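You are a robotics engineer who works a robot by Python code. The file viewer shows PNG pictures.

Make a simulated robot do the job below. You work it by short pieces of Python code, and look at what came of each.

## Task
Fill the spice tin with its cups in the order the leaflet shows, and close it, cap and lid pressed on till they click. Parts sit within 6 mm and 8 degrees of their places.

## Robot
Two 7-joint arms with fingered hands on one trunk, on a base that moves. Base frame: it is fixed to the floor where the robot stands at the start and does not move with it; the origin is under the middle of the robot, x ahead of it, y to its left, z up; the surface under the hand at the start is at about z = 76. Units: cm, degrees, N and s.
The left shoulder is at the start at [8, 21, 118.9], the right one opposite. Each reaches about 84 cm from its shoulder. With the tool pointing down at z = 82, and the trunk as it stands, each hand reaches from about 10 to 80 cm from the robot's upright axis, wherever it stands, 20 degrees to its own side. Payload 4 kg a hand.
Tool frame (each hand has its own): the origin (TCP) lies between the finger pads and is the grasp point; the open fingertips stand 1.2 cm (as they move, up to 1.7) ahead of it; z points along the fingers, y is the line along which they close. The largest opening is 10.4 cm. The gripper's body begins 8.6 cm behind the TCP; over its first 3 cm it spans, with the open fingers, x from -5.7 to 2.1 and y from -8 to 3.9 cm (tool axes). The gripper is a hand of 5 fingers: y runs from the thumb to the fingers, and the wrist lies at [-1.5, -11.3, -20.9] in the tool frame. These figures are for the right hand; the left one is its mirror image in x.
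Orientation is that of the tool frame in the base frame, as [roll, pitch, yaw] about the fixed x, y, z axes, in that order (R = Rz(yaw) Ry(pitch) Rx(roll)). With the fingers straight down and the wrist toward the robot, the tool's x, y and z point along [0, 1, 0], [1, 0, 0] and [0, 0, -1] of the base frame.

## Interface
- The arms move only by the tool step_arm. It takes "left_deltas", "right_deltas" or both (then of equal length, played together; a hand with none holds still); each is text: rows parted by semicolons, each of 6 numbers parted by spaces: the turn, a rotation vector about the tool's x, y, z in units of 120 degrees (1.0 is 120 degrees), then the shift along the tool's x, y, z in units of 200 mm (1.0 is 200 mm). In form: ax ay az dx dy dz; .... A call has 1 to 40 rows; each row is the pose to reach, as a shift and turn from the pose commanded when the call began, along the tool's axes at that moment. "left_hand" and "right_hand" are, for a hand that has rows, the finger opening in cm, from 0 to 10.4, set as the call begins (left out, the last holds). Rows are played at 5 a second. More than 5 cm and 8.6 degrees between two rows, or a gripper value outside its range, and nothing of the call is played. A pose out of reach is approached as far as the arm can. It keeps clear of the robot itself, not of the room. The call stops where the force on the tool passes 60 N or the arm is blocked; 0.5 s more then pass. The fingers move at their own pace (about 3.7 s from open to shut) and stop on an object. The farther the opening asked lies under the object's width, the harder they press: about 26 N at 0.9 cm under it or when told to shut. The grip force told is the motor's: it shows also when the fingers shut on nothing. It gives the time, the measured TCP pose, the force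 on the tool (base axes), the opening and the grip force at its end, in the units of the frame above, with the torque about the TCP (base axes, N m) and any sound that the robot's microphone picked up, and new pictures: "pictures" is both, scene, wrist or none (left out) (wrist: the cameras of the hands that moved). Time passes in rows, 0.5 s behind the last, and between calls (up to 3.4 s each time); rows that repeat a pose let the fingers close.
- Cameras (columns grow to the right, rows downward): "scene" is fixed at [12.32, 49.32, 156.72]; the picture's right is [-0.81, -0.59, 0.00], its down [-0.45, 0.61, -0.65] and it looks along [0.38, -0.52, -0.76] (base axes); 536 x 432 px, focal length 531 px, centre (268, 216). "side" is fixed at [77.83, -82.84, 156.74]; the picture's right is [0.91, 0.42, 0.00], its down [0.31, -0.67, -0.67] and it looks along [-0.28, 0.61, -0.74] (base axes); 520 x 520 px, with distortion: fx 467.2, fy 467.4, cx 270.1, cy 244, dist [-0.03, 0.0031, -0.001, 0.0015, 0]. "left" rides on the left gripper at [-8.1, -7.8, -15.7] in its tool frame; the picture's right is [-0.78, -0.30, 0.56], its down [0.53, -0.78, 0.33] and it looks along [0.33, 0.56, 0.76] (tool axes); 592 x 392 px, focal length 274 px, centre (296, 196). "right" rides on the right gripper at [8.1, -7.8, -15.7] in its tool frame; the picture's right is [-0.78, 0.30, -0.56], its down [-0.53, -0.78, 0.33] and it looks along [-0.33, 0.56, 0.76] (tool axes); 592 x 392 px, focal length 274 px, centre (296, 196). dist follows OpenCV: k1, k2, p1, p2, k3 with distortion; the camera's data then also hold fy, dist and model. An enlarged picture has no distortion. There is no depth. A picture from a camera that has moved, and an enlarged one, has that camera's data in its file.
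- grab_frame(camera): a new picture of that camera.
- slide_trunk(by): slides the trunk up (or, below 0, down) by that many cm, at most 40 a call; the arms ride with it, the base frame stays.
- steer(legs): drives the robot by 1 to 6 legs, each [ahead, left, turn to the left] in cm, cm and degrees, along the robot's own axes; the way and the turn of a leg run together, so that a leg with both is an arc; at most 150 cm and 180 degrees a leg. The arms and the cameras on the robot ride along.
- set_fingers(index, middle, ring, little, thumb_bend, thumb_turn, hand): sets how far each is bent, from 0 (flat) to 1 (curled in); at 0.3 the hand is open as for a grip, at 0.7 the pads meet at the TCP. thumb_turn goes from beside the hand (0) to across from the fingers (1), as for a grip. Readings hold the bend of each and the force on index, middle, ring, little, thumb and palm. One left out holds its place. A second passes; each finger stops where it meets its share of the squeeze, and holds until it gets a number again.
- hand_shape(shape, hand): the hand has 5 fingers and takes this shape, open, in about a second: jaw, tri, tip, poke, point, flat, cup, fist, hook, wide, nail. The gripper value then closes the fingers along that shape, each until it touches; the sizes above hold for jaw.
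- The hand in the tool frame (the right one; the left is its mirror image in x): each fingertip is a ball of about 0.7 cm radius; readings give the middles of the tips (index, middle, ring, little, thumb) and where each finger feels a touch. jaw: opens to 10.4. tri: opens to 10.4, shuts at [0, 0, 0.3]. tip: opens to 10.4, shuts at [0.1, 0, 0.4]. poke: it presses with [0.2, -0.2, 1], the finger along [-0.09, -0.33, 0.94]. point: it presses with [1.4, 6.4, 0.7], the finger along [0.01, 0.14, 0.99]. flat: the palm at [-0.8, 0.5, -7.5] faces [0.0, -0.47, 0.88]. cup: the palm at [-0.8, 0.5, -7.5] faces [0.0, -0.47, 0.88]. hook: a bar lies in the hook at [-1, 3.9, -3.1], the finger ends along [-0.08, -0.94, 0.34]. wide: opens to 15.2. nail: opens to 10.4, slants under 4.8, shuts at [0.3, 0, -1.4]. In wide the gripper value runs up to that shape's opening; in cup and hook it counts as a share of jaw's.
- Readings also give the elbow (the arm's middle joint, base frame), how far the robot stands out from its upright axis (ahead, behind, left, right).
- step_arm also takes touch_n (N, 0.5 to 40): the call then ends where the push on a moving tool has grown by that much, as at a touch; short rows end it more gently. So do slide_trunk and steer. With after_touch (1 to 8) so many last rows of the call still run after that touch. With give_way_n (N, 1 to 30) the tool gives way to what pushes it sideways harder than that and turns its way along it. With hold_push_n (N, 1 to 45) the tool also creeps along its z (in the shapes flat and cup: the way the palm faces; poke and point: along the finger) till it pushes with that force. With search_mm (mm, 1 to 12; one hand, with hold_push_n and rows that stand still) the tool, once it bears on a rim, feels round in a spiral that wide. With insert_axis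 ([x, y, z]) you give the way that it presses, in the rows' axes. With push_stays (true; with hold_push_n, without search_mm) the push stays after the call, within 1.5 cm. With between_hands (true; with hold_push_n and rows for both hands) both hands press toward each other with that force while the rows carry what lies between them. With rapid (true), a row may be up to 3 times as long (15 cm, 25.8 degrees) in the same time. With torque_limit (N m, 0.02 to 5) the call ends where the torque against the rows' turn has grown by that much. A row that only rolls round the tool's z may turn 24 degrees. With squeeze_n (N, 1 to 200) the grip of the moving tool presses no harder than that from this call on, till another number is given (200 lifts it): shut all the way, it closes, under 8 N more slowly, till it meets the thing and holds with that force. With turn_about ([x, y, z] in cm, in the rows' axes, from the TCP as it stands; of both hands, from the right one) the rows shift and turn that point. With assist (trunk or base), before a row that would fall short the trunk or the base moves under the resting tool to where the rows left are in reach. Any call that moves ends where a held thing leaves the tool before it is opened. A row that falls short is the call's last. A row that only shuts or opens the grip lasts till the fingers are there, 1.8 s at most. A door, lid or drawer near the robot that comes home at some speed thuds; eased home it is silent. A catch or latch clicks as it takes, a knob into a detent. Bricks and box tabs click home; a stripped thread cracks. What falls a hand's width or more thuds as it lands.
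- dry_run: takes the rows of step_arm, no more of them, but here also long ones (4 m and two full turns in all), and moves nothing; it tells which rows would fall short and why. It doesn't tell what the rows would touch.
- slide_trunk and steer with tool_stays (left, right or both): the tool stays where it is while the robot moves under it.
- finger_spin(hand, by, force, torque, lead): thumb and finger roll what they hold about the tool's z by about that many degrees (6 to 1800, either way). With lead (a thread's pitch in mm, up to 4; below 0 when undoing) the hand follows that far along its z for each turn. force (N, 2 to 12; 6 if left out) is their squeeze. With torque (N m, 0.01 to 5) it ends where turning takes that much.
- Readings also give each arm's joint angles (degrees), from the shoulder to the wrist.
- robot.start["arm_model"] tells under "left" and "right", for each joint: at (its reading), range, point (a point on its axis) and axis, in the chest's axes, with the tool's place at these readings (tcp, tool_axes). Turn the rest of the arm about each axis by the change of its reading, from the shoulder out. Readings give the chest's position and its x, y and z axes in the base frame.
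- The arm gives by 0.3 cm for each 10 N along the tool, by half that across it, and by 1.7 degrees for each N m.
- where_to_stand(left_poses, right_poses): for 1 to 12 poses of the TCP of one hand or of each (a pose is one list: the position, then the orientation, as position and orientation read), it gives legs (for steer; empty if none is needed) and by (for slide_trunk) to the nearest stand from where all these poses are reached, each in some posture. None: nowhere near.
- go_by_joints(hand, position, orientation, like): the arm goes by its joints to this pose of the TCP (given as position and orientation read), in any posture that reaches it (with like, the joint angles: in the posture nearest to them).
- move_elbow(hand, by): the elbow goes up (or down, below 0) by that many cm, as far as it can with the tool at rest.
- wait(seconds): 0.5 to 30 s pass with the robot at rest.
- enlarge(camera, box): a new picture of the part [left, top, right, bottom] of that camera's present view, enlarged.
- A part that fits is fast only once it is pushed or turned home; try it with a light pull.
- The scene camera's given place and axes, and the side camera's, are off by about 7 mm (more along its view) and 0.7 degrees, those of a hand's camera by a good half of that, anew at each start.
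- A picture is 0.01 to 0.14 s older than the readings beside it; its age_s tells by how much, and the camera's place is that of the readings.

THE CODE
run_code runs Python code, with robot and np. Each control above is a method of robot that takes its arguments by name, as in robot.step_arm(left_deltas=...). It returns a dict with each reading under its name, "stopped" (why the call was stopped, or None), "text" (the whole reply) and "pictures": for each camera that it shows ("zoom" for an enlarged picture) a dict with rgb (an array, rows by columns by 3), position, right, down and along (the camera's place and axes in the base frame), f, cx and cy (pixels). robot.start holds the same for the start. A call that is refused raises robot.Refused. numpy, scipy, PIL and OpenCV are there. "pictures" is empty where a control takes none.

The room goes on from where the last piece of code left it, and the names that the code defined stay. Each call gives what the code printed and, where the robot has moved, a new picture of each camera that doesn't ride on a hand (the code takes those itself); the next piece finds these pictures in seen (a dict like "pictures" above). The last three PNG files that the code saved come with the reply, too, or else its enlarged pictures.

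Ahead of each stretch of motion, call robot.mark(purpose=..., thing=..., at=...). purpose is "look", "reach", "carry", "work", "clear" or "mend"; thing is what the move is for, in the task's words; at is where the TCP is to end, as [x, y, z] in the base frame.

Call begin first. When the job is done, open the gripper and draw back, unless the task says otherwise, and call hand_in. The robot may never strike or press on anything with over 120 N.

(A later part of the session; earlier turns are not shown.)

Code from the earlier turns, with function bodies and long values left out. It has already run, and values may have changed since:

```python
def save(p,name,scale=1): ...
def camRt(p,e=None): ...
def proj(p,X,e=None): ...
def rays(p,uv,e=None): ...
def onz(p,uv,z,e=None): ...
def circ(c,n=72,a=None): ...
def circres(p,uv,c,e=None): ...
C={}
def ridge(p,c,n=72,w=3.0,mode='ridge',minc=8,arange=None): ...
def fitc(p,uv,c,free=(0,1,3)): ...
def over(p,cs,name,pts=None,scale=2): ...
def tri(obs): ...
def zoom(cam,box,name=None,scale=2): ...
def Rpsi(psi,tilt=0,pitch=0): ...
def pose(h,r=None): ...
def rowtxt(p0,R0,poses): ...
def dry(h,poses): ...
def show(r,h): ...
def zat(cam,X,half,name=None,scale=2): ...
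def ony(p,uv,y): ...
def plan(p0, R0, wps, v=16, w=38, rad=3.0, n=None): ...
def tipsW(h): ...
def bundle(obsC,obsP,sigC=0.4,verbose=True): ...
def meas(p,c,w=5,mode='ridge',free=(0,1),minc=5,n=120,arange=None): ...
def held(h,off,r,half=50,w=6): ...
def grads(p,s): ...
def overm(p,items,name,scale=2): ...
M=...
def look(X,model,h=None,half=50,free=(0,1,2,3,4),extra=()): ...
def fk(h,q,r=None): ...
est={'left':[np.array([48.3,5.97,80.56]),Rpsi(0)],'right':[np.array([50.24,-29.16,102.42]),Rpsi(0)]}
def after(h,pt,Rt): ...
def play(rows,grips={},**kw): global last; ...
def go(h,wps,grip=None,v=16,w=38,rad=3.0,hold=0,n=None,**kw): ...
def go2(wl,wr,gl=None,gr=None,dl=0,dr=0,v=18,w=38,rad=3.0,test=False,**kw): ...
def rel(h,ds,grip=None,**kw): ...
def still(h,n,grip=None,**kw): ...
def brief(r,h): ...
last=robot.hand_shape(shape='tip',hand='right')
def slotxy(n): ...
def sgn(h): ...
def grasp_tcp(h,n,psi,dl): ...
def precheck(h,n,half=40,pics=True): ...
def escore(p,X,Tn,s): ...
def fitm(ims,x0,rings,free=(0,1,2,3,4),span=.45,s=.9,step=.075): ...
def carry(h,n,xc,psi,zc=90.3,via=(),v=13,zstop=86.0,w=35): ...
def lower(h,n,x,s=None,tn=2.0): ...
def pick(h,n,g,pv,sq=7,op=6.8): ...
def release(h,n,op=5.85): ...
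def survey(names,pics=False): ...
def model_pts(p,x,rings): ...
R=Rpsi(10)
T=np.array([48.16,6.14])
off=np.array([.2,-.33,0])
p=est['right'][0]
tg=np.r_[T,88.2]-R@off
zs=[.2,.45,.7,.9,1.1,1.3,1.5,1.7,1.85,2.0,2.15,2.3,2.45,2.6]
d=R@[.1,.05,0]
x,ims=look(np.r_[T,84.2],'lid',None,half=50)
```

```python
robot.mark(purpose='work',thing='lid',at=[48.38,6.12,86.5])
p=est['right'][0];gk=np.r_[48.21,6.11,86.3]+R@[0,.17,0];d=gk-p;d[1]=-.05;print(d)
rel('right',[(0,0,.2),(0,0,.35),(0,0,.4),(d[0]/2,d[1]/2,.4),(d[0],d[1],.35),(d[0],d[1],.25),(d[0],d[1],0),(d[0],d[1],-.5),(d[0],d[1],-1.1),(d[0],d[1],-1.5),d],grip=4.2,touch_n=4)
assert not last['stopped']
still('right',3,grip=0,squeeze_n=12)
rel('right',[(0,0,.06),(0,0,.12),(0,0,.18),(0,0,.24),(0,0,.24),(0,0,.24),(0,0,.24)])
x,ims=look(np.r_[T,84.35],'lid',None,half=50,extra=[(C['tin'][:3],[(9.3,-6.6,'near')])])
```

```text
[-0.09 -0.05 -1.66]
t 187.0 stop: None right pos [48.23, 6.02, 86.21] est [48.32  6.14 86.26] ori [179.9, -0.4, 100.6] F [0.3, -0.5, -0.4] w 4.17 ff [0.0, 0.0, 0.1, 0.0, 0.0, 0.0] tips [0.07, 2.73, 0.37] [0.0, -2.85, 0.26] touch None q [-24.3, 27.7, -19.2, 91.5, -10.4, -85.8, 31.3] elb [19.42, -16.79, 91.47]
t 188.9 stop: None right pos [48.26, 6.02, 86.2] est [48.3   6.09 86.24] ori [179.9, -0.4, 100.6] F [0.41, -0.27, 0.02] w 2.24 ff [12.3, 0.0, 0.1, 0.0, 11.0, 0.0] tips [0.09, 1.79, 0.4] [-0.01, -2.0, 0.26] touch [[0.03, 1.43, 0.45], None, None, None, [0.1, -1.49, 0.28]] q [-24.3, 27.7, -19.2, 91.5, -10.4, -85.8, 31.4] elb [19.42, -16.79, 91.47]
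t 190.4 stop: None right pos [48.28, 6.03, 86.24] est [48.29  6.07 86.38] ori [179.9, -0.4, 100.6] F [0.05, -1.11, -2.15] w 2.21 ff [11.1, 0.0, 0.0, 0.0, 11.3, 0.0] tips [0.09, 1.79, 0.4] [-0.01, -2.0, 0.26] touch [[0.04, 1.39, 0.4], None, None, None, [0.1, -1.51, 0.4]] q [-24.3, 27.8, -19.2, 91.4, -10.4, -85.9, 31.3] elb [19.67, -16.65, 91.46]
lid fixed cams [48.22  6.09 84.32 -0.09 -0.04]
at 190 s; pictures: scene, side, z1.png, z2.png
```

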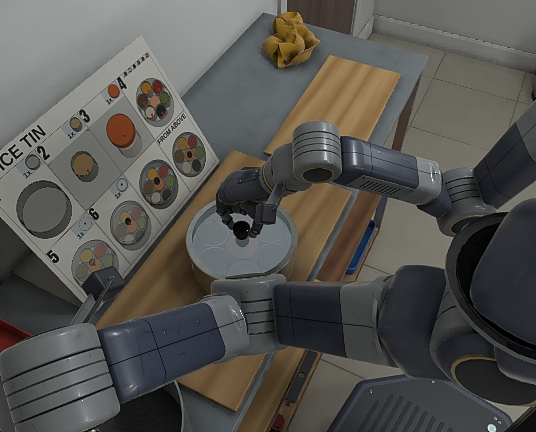

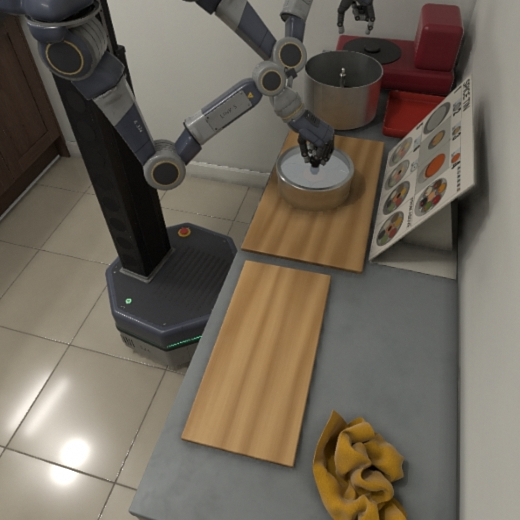

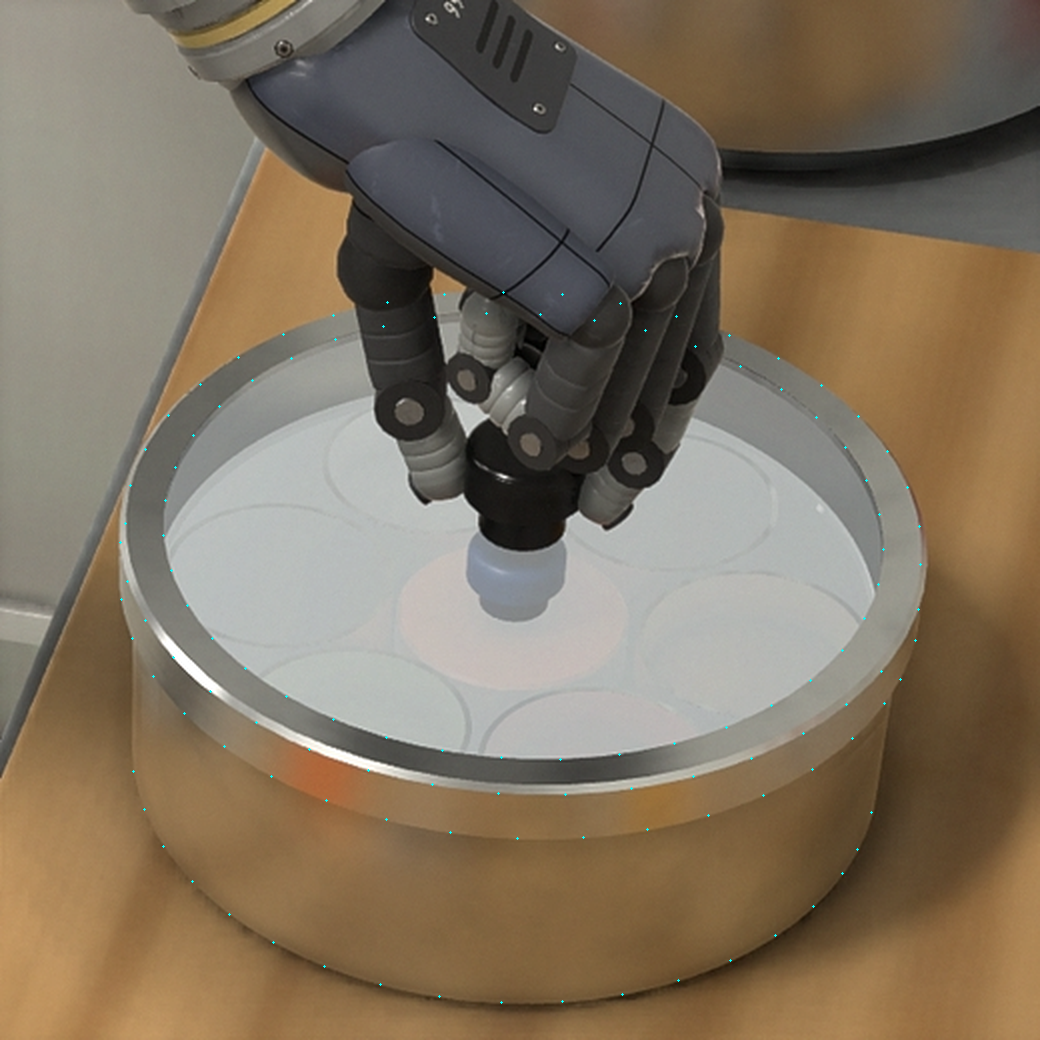

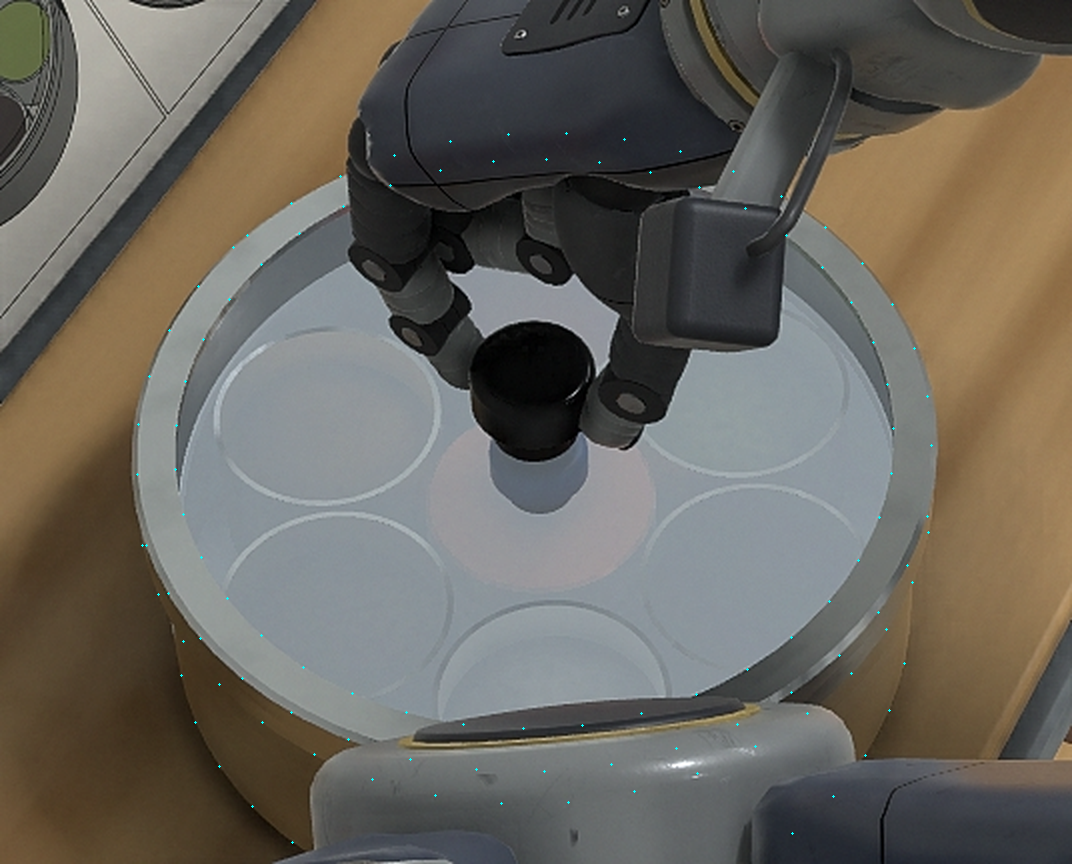

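```python
rel('right',[(0,0,.09),(0,0,.18),(0,0,.27),(0,0,.27),(0,0,.27),(0,0,.27)])
x,ims=look(np.r_[T,84.35],'lid',None,half=50,extra=[(C['tin'][:3],[(9.3,-6.6,'near')])])
print('blue knob',fitm(ims[:2],np.r_[48.14,6.09,83.5],M['bknob'][1:],(0,1,2)))
```

```text
t 191.7 stop: None right pos [48.2, 5.96, 86.31] est [48.25  6.02 86.52] ori [-180.0, -0.4, 100.6] F [-0.34, -1.33, -7.56] w 2.18 ff [9.6, 0.0, 0.0, 0.0, 10.2, 0.1] tips [0.09, 1.79, 0.4] [-0.01, -2.0, 0.26] touch [[0.12, 1.38, 0.42], None, None, None, [0.05, -1.46, 0.42]] q [-24.3, 27.9, -19.2, 91.6, -10.4, -86.2, 31.3] elb [19.67, -16.65, 91.46]
lid fixed cams [48.23  6.09 84.32 -0.11 -0.05]
blue knob [48.12  6.16 83.44  0.    0.  ]
at 192 s; pictures: scene, side, z1.png, z2.png
```

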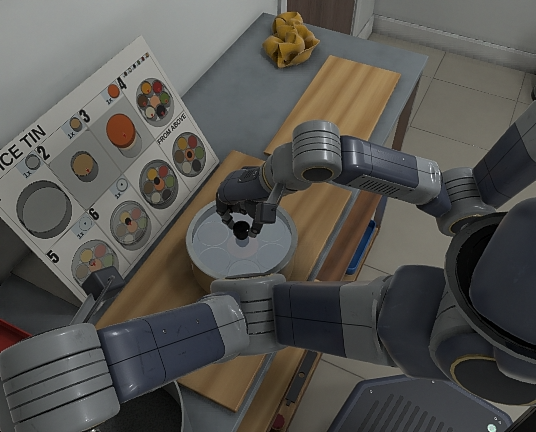

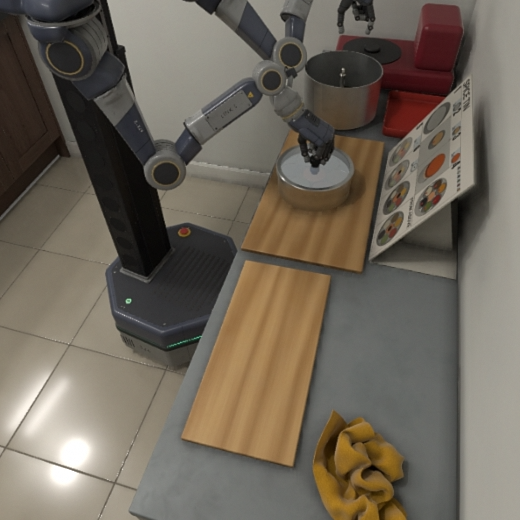

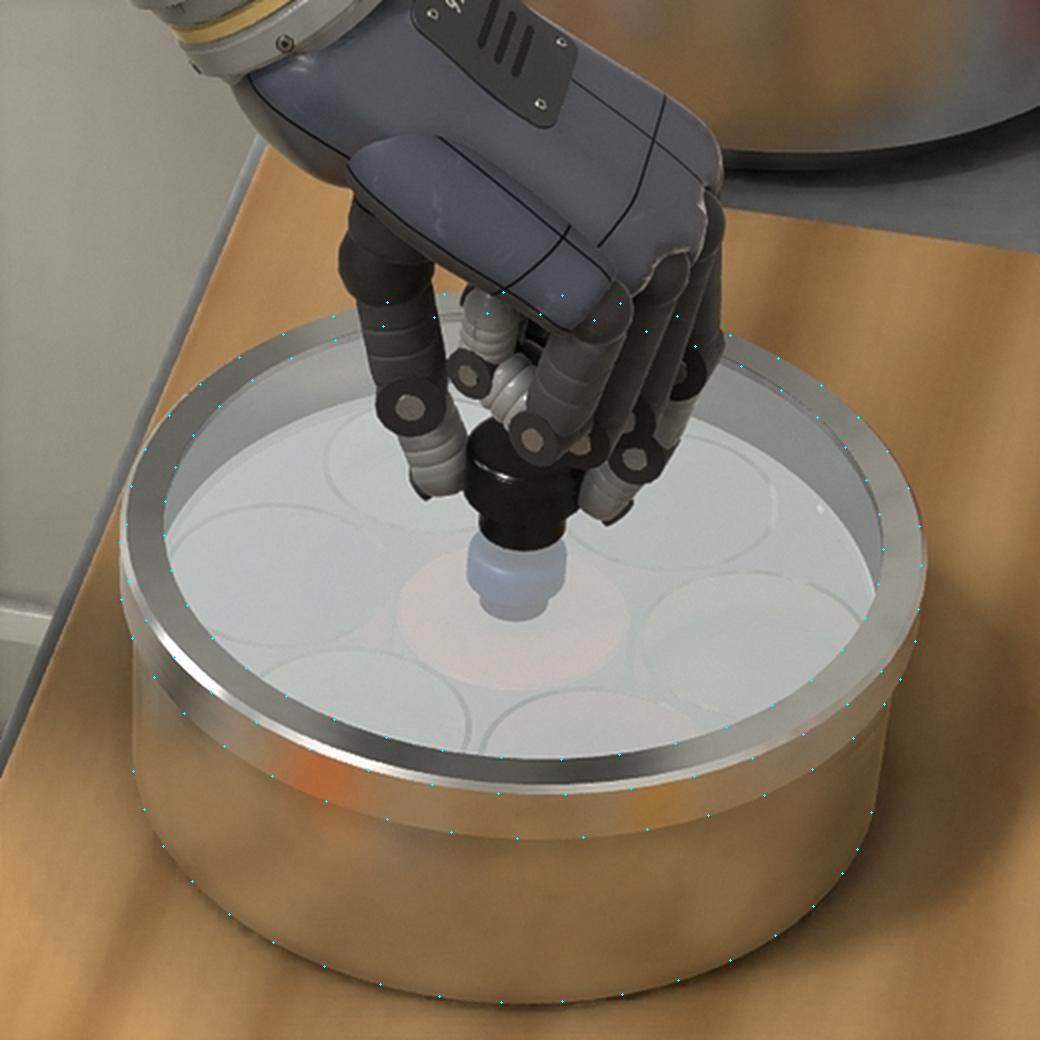

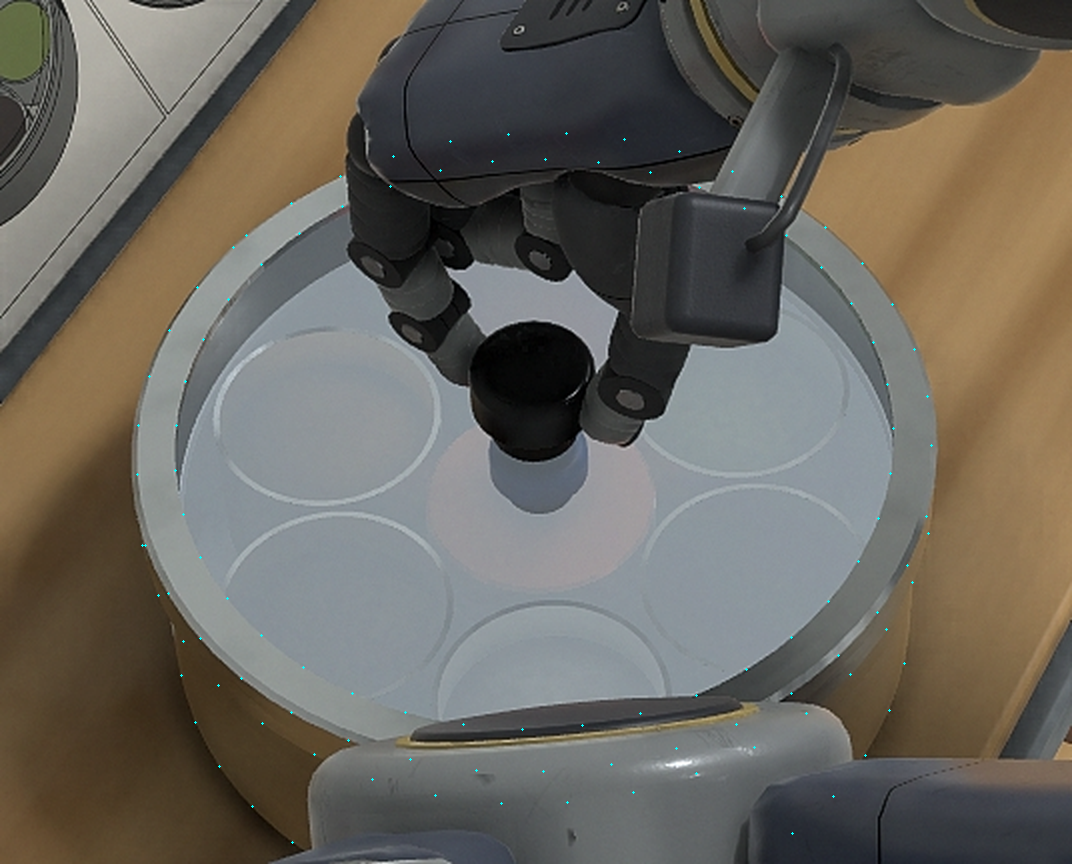

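```python
robot.mark(purpose='clear',thing='lid',at=[48,-20,99])
rel('right',[(0,0,-.2),(0,0,-.4),(0,0,-.46)])
p=est['right'][0]
rows=[(p,R)]*2+plan(p,R,[([p[0],p[1],94],R),([48,-20,99],R)],v=14)
play({'right':rows},{'right':7.0})
survey(['brown','white','black','green','red','yellow'])
x,ims=look(np.r_[T,84.33],'lid',None,half=50)
print(last['text'])
```

```text
t 192.5 stop: None right pos [48.38, 6.05, 86.24] est [48.3   6.03 86.13] ori [179.7, -0.5, 100.5] F [0.4, -1.0, -0.1] w 2.19 ff [11.0, 0.0, 0.1, 0.0, 11.3, 0.0] tips [0.09, 1.79, 0.4] [-0.01, -2.0, 0.26] touch [[0.04, 1.4, 0.47], None, None, None, [0.07, -1.49, 0.45]] q [-24.3, 27.7, -19.2, 91.5, -10.5, -85.7, 31.4] elb [19.67, -16.65, 91.46]
t 197.4 stop: None right pos [47.99, -20.09, 98.91] est [ 48.   -20.04  98.96] ori [179.9, -0.4, 100.5] F [0.8, -0.6, 0.5] w 7.29 ff [0.0, 0.0, 0.0, 0.1, 0.0, 0.1] tips [-0.02, 4.25, 0.41] [-0.03, -4.36, 0.3] touch None q [6.2, 34.5, -0.7, 114.7, 11.3, -112.7, -8.1] elb [22.94, -22.68, 92.94]
brown [50.05 11.71] err [-0.09 -0.04] r 5.88 phi 0.7
white [44.28 10.73] err [-0.02  0.06] r 6.01 phi -0.2
black [42.43  5.04] err [ 0.12 -0.01] r 5.84 phi 0.4
green [46.25  0.61] err [0.07 0.08] r 5.85 phi 0.4
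red [52.07  1.6 ] err [ 0.05 -0.01] r 5.99 phi 0.3
yellow [53.95  7.35] err [-0.06  0.12] r 5.91 phi 1.3
cap [48.17  6.15 81.59  0.    0.  ] tin [47.99  5.87 83.91  0.    0.  ]
lid fixed cams [48.24  6.13 84.35 -0.01  0.16]
clock: 197.4
left_position: [42.85, 48.04, 100.74]
left_orientation: [179.8, 0.4, 110.0]
left_ft_force: [1.0, 0.2, 0.2]
left_wrist_torque: [0.03, -0.02, 0.04]
left_grip_width: 5.73
left_grip_force: 0.0
left_shape: tip
left_bend: [0.48, 0.93, 0.95, 0.96, 0.48, 1.0]
left_finger forces: [0.0, 0.0, 0.1, 0.0, 0.0, 0.1]
left_fingertips: [[-0.02, 3.67, 0.45], [0.87, -0.4, -4.69], [2.42, -0.7, -5.63], [3.6, -0.83, -6.16], [-0.03, -3.75, 0.28]]
left_joint angles: [11.3, 55.2, 47.2, 103.5, -18.0, -111.4, -46.3]
left_elbow: [31.59, 24.13, 100.8]
right_position: [47.99, -20.09, 98.91]
right_orientation: [179.9, -0.4, 100.5]
right_ft_force: [0.8, -0.6, 0.5]
right_wrist_torque: [0.04, -0.02, -0.03]
right_grip_width: 7.29
right_grip_force: 0.1
right_shape: tip
right_bend: [0.42, 0.93, 0.95, 0.96, 0.42, 1.0]
right_finger forces: [0.0, 0.0, 0.0, 0.1, 0.0, 0.1]
right_fingertips: [[-0.02, 4.25, 0.41], [-0.79, -0.46, -4.71], [-2.49, -0.73, -5.58], [-3.58, -0.81, -6.16], [-0.03, -4.36, 0.3]]
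right_joint angles: [6.2, 34.5, -0.7, 114.7, 11.3, -112.7, -8.1]
right_elbow: [22.94, -22.68, 92.94]
right joints allow a turn about the tool's z of: [210.0, -200.0]
trunk travel left (down, up): [-56.5, 27.5]
robot x, y, heading: [0.22, -0.07, -0.0]
stands out: [53.6, 27.0, 54.7, 28.1]
chest position: [0.32, -0.02, 118.97]
chest axes: [[1.0, 0.0, -0.0025], [0.0, 1.0, -0.0005], [0.0025, 0.0005, 1.0]]
at 197 s; pictures: scene, side, z1.png, z2.png
```

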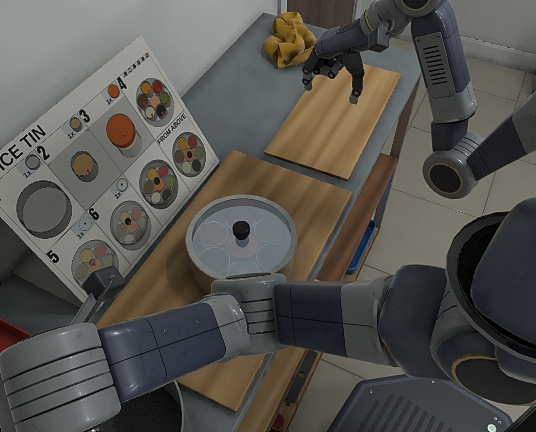

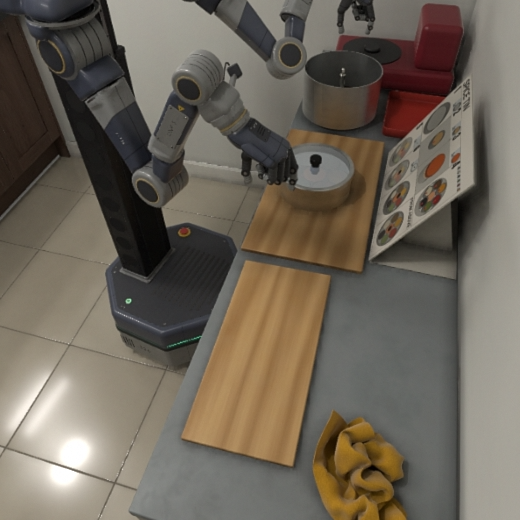

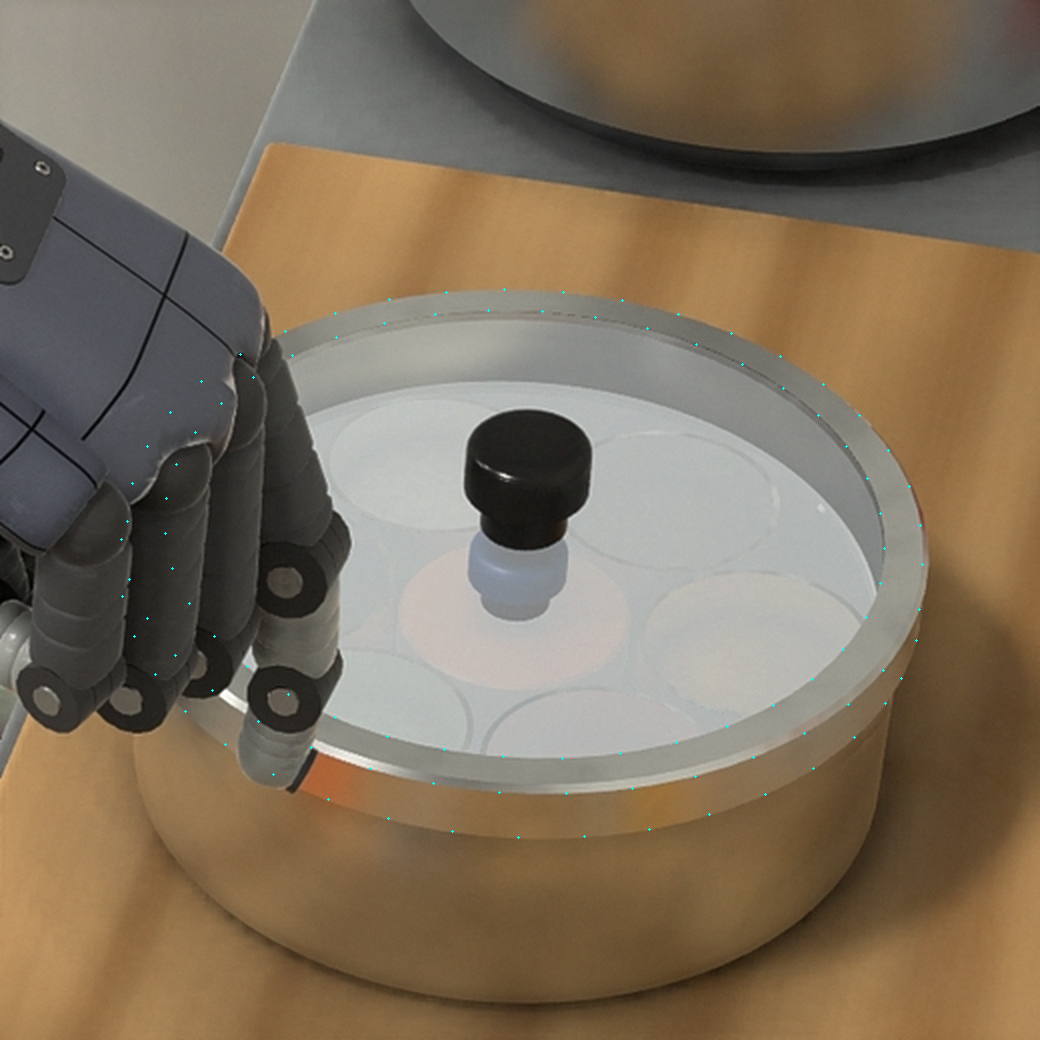

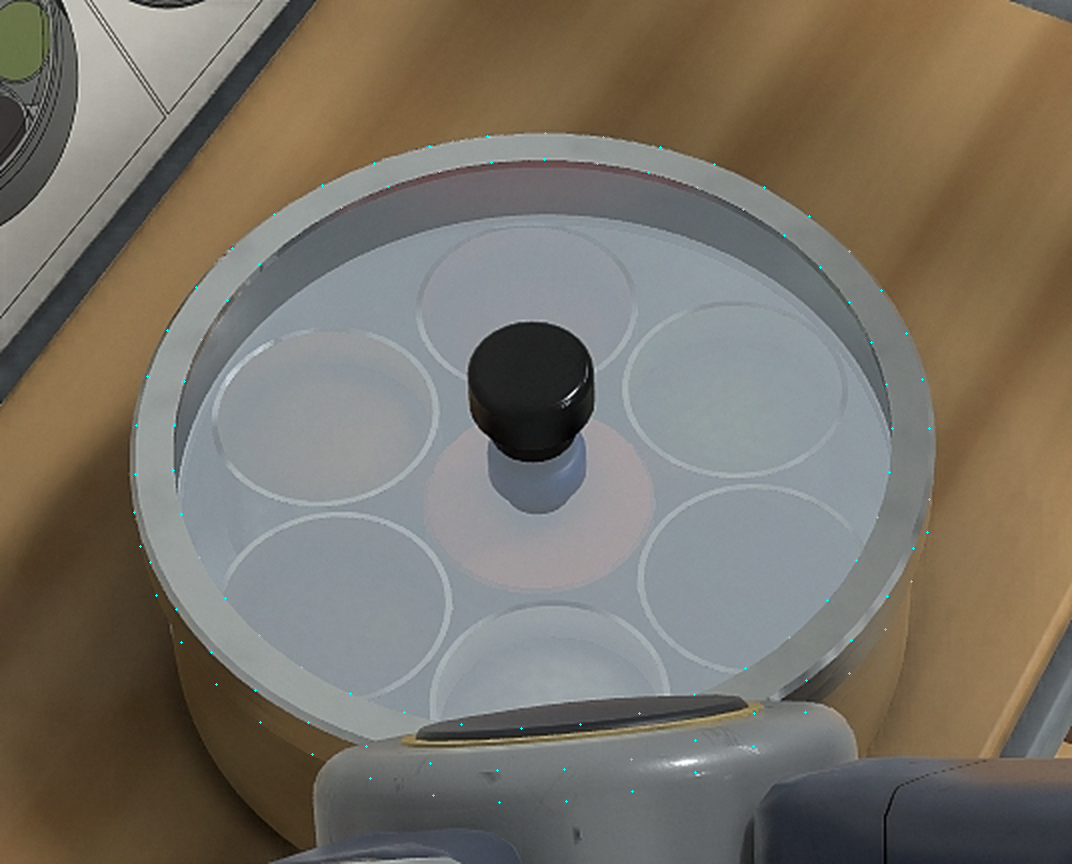

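Request:
hand_in()

```text
Handed in.
```

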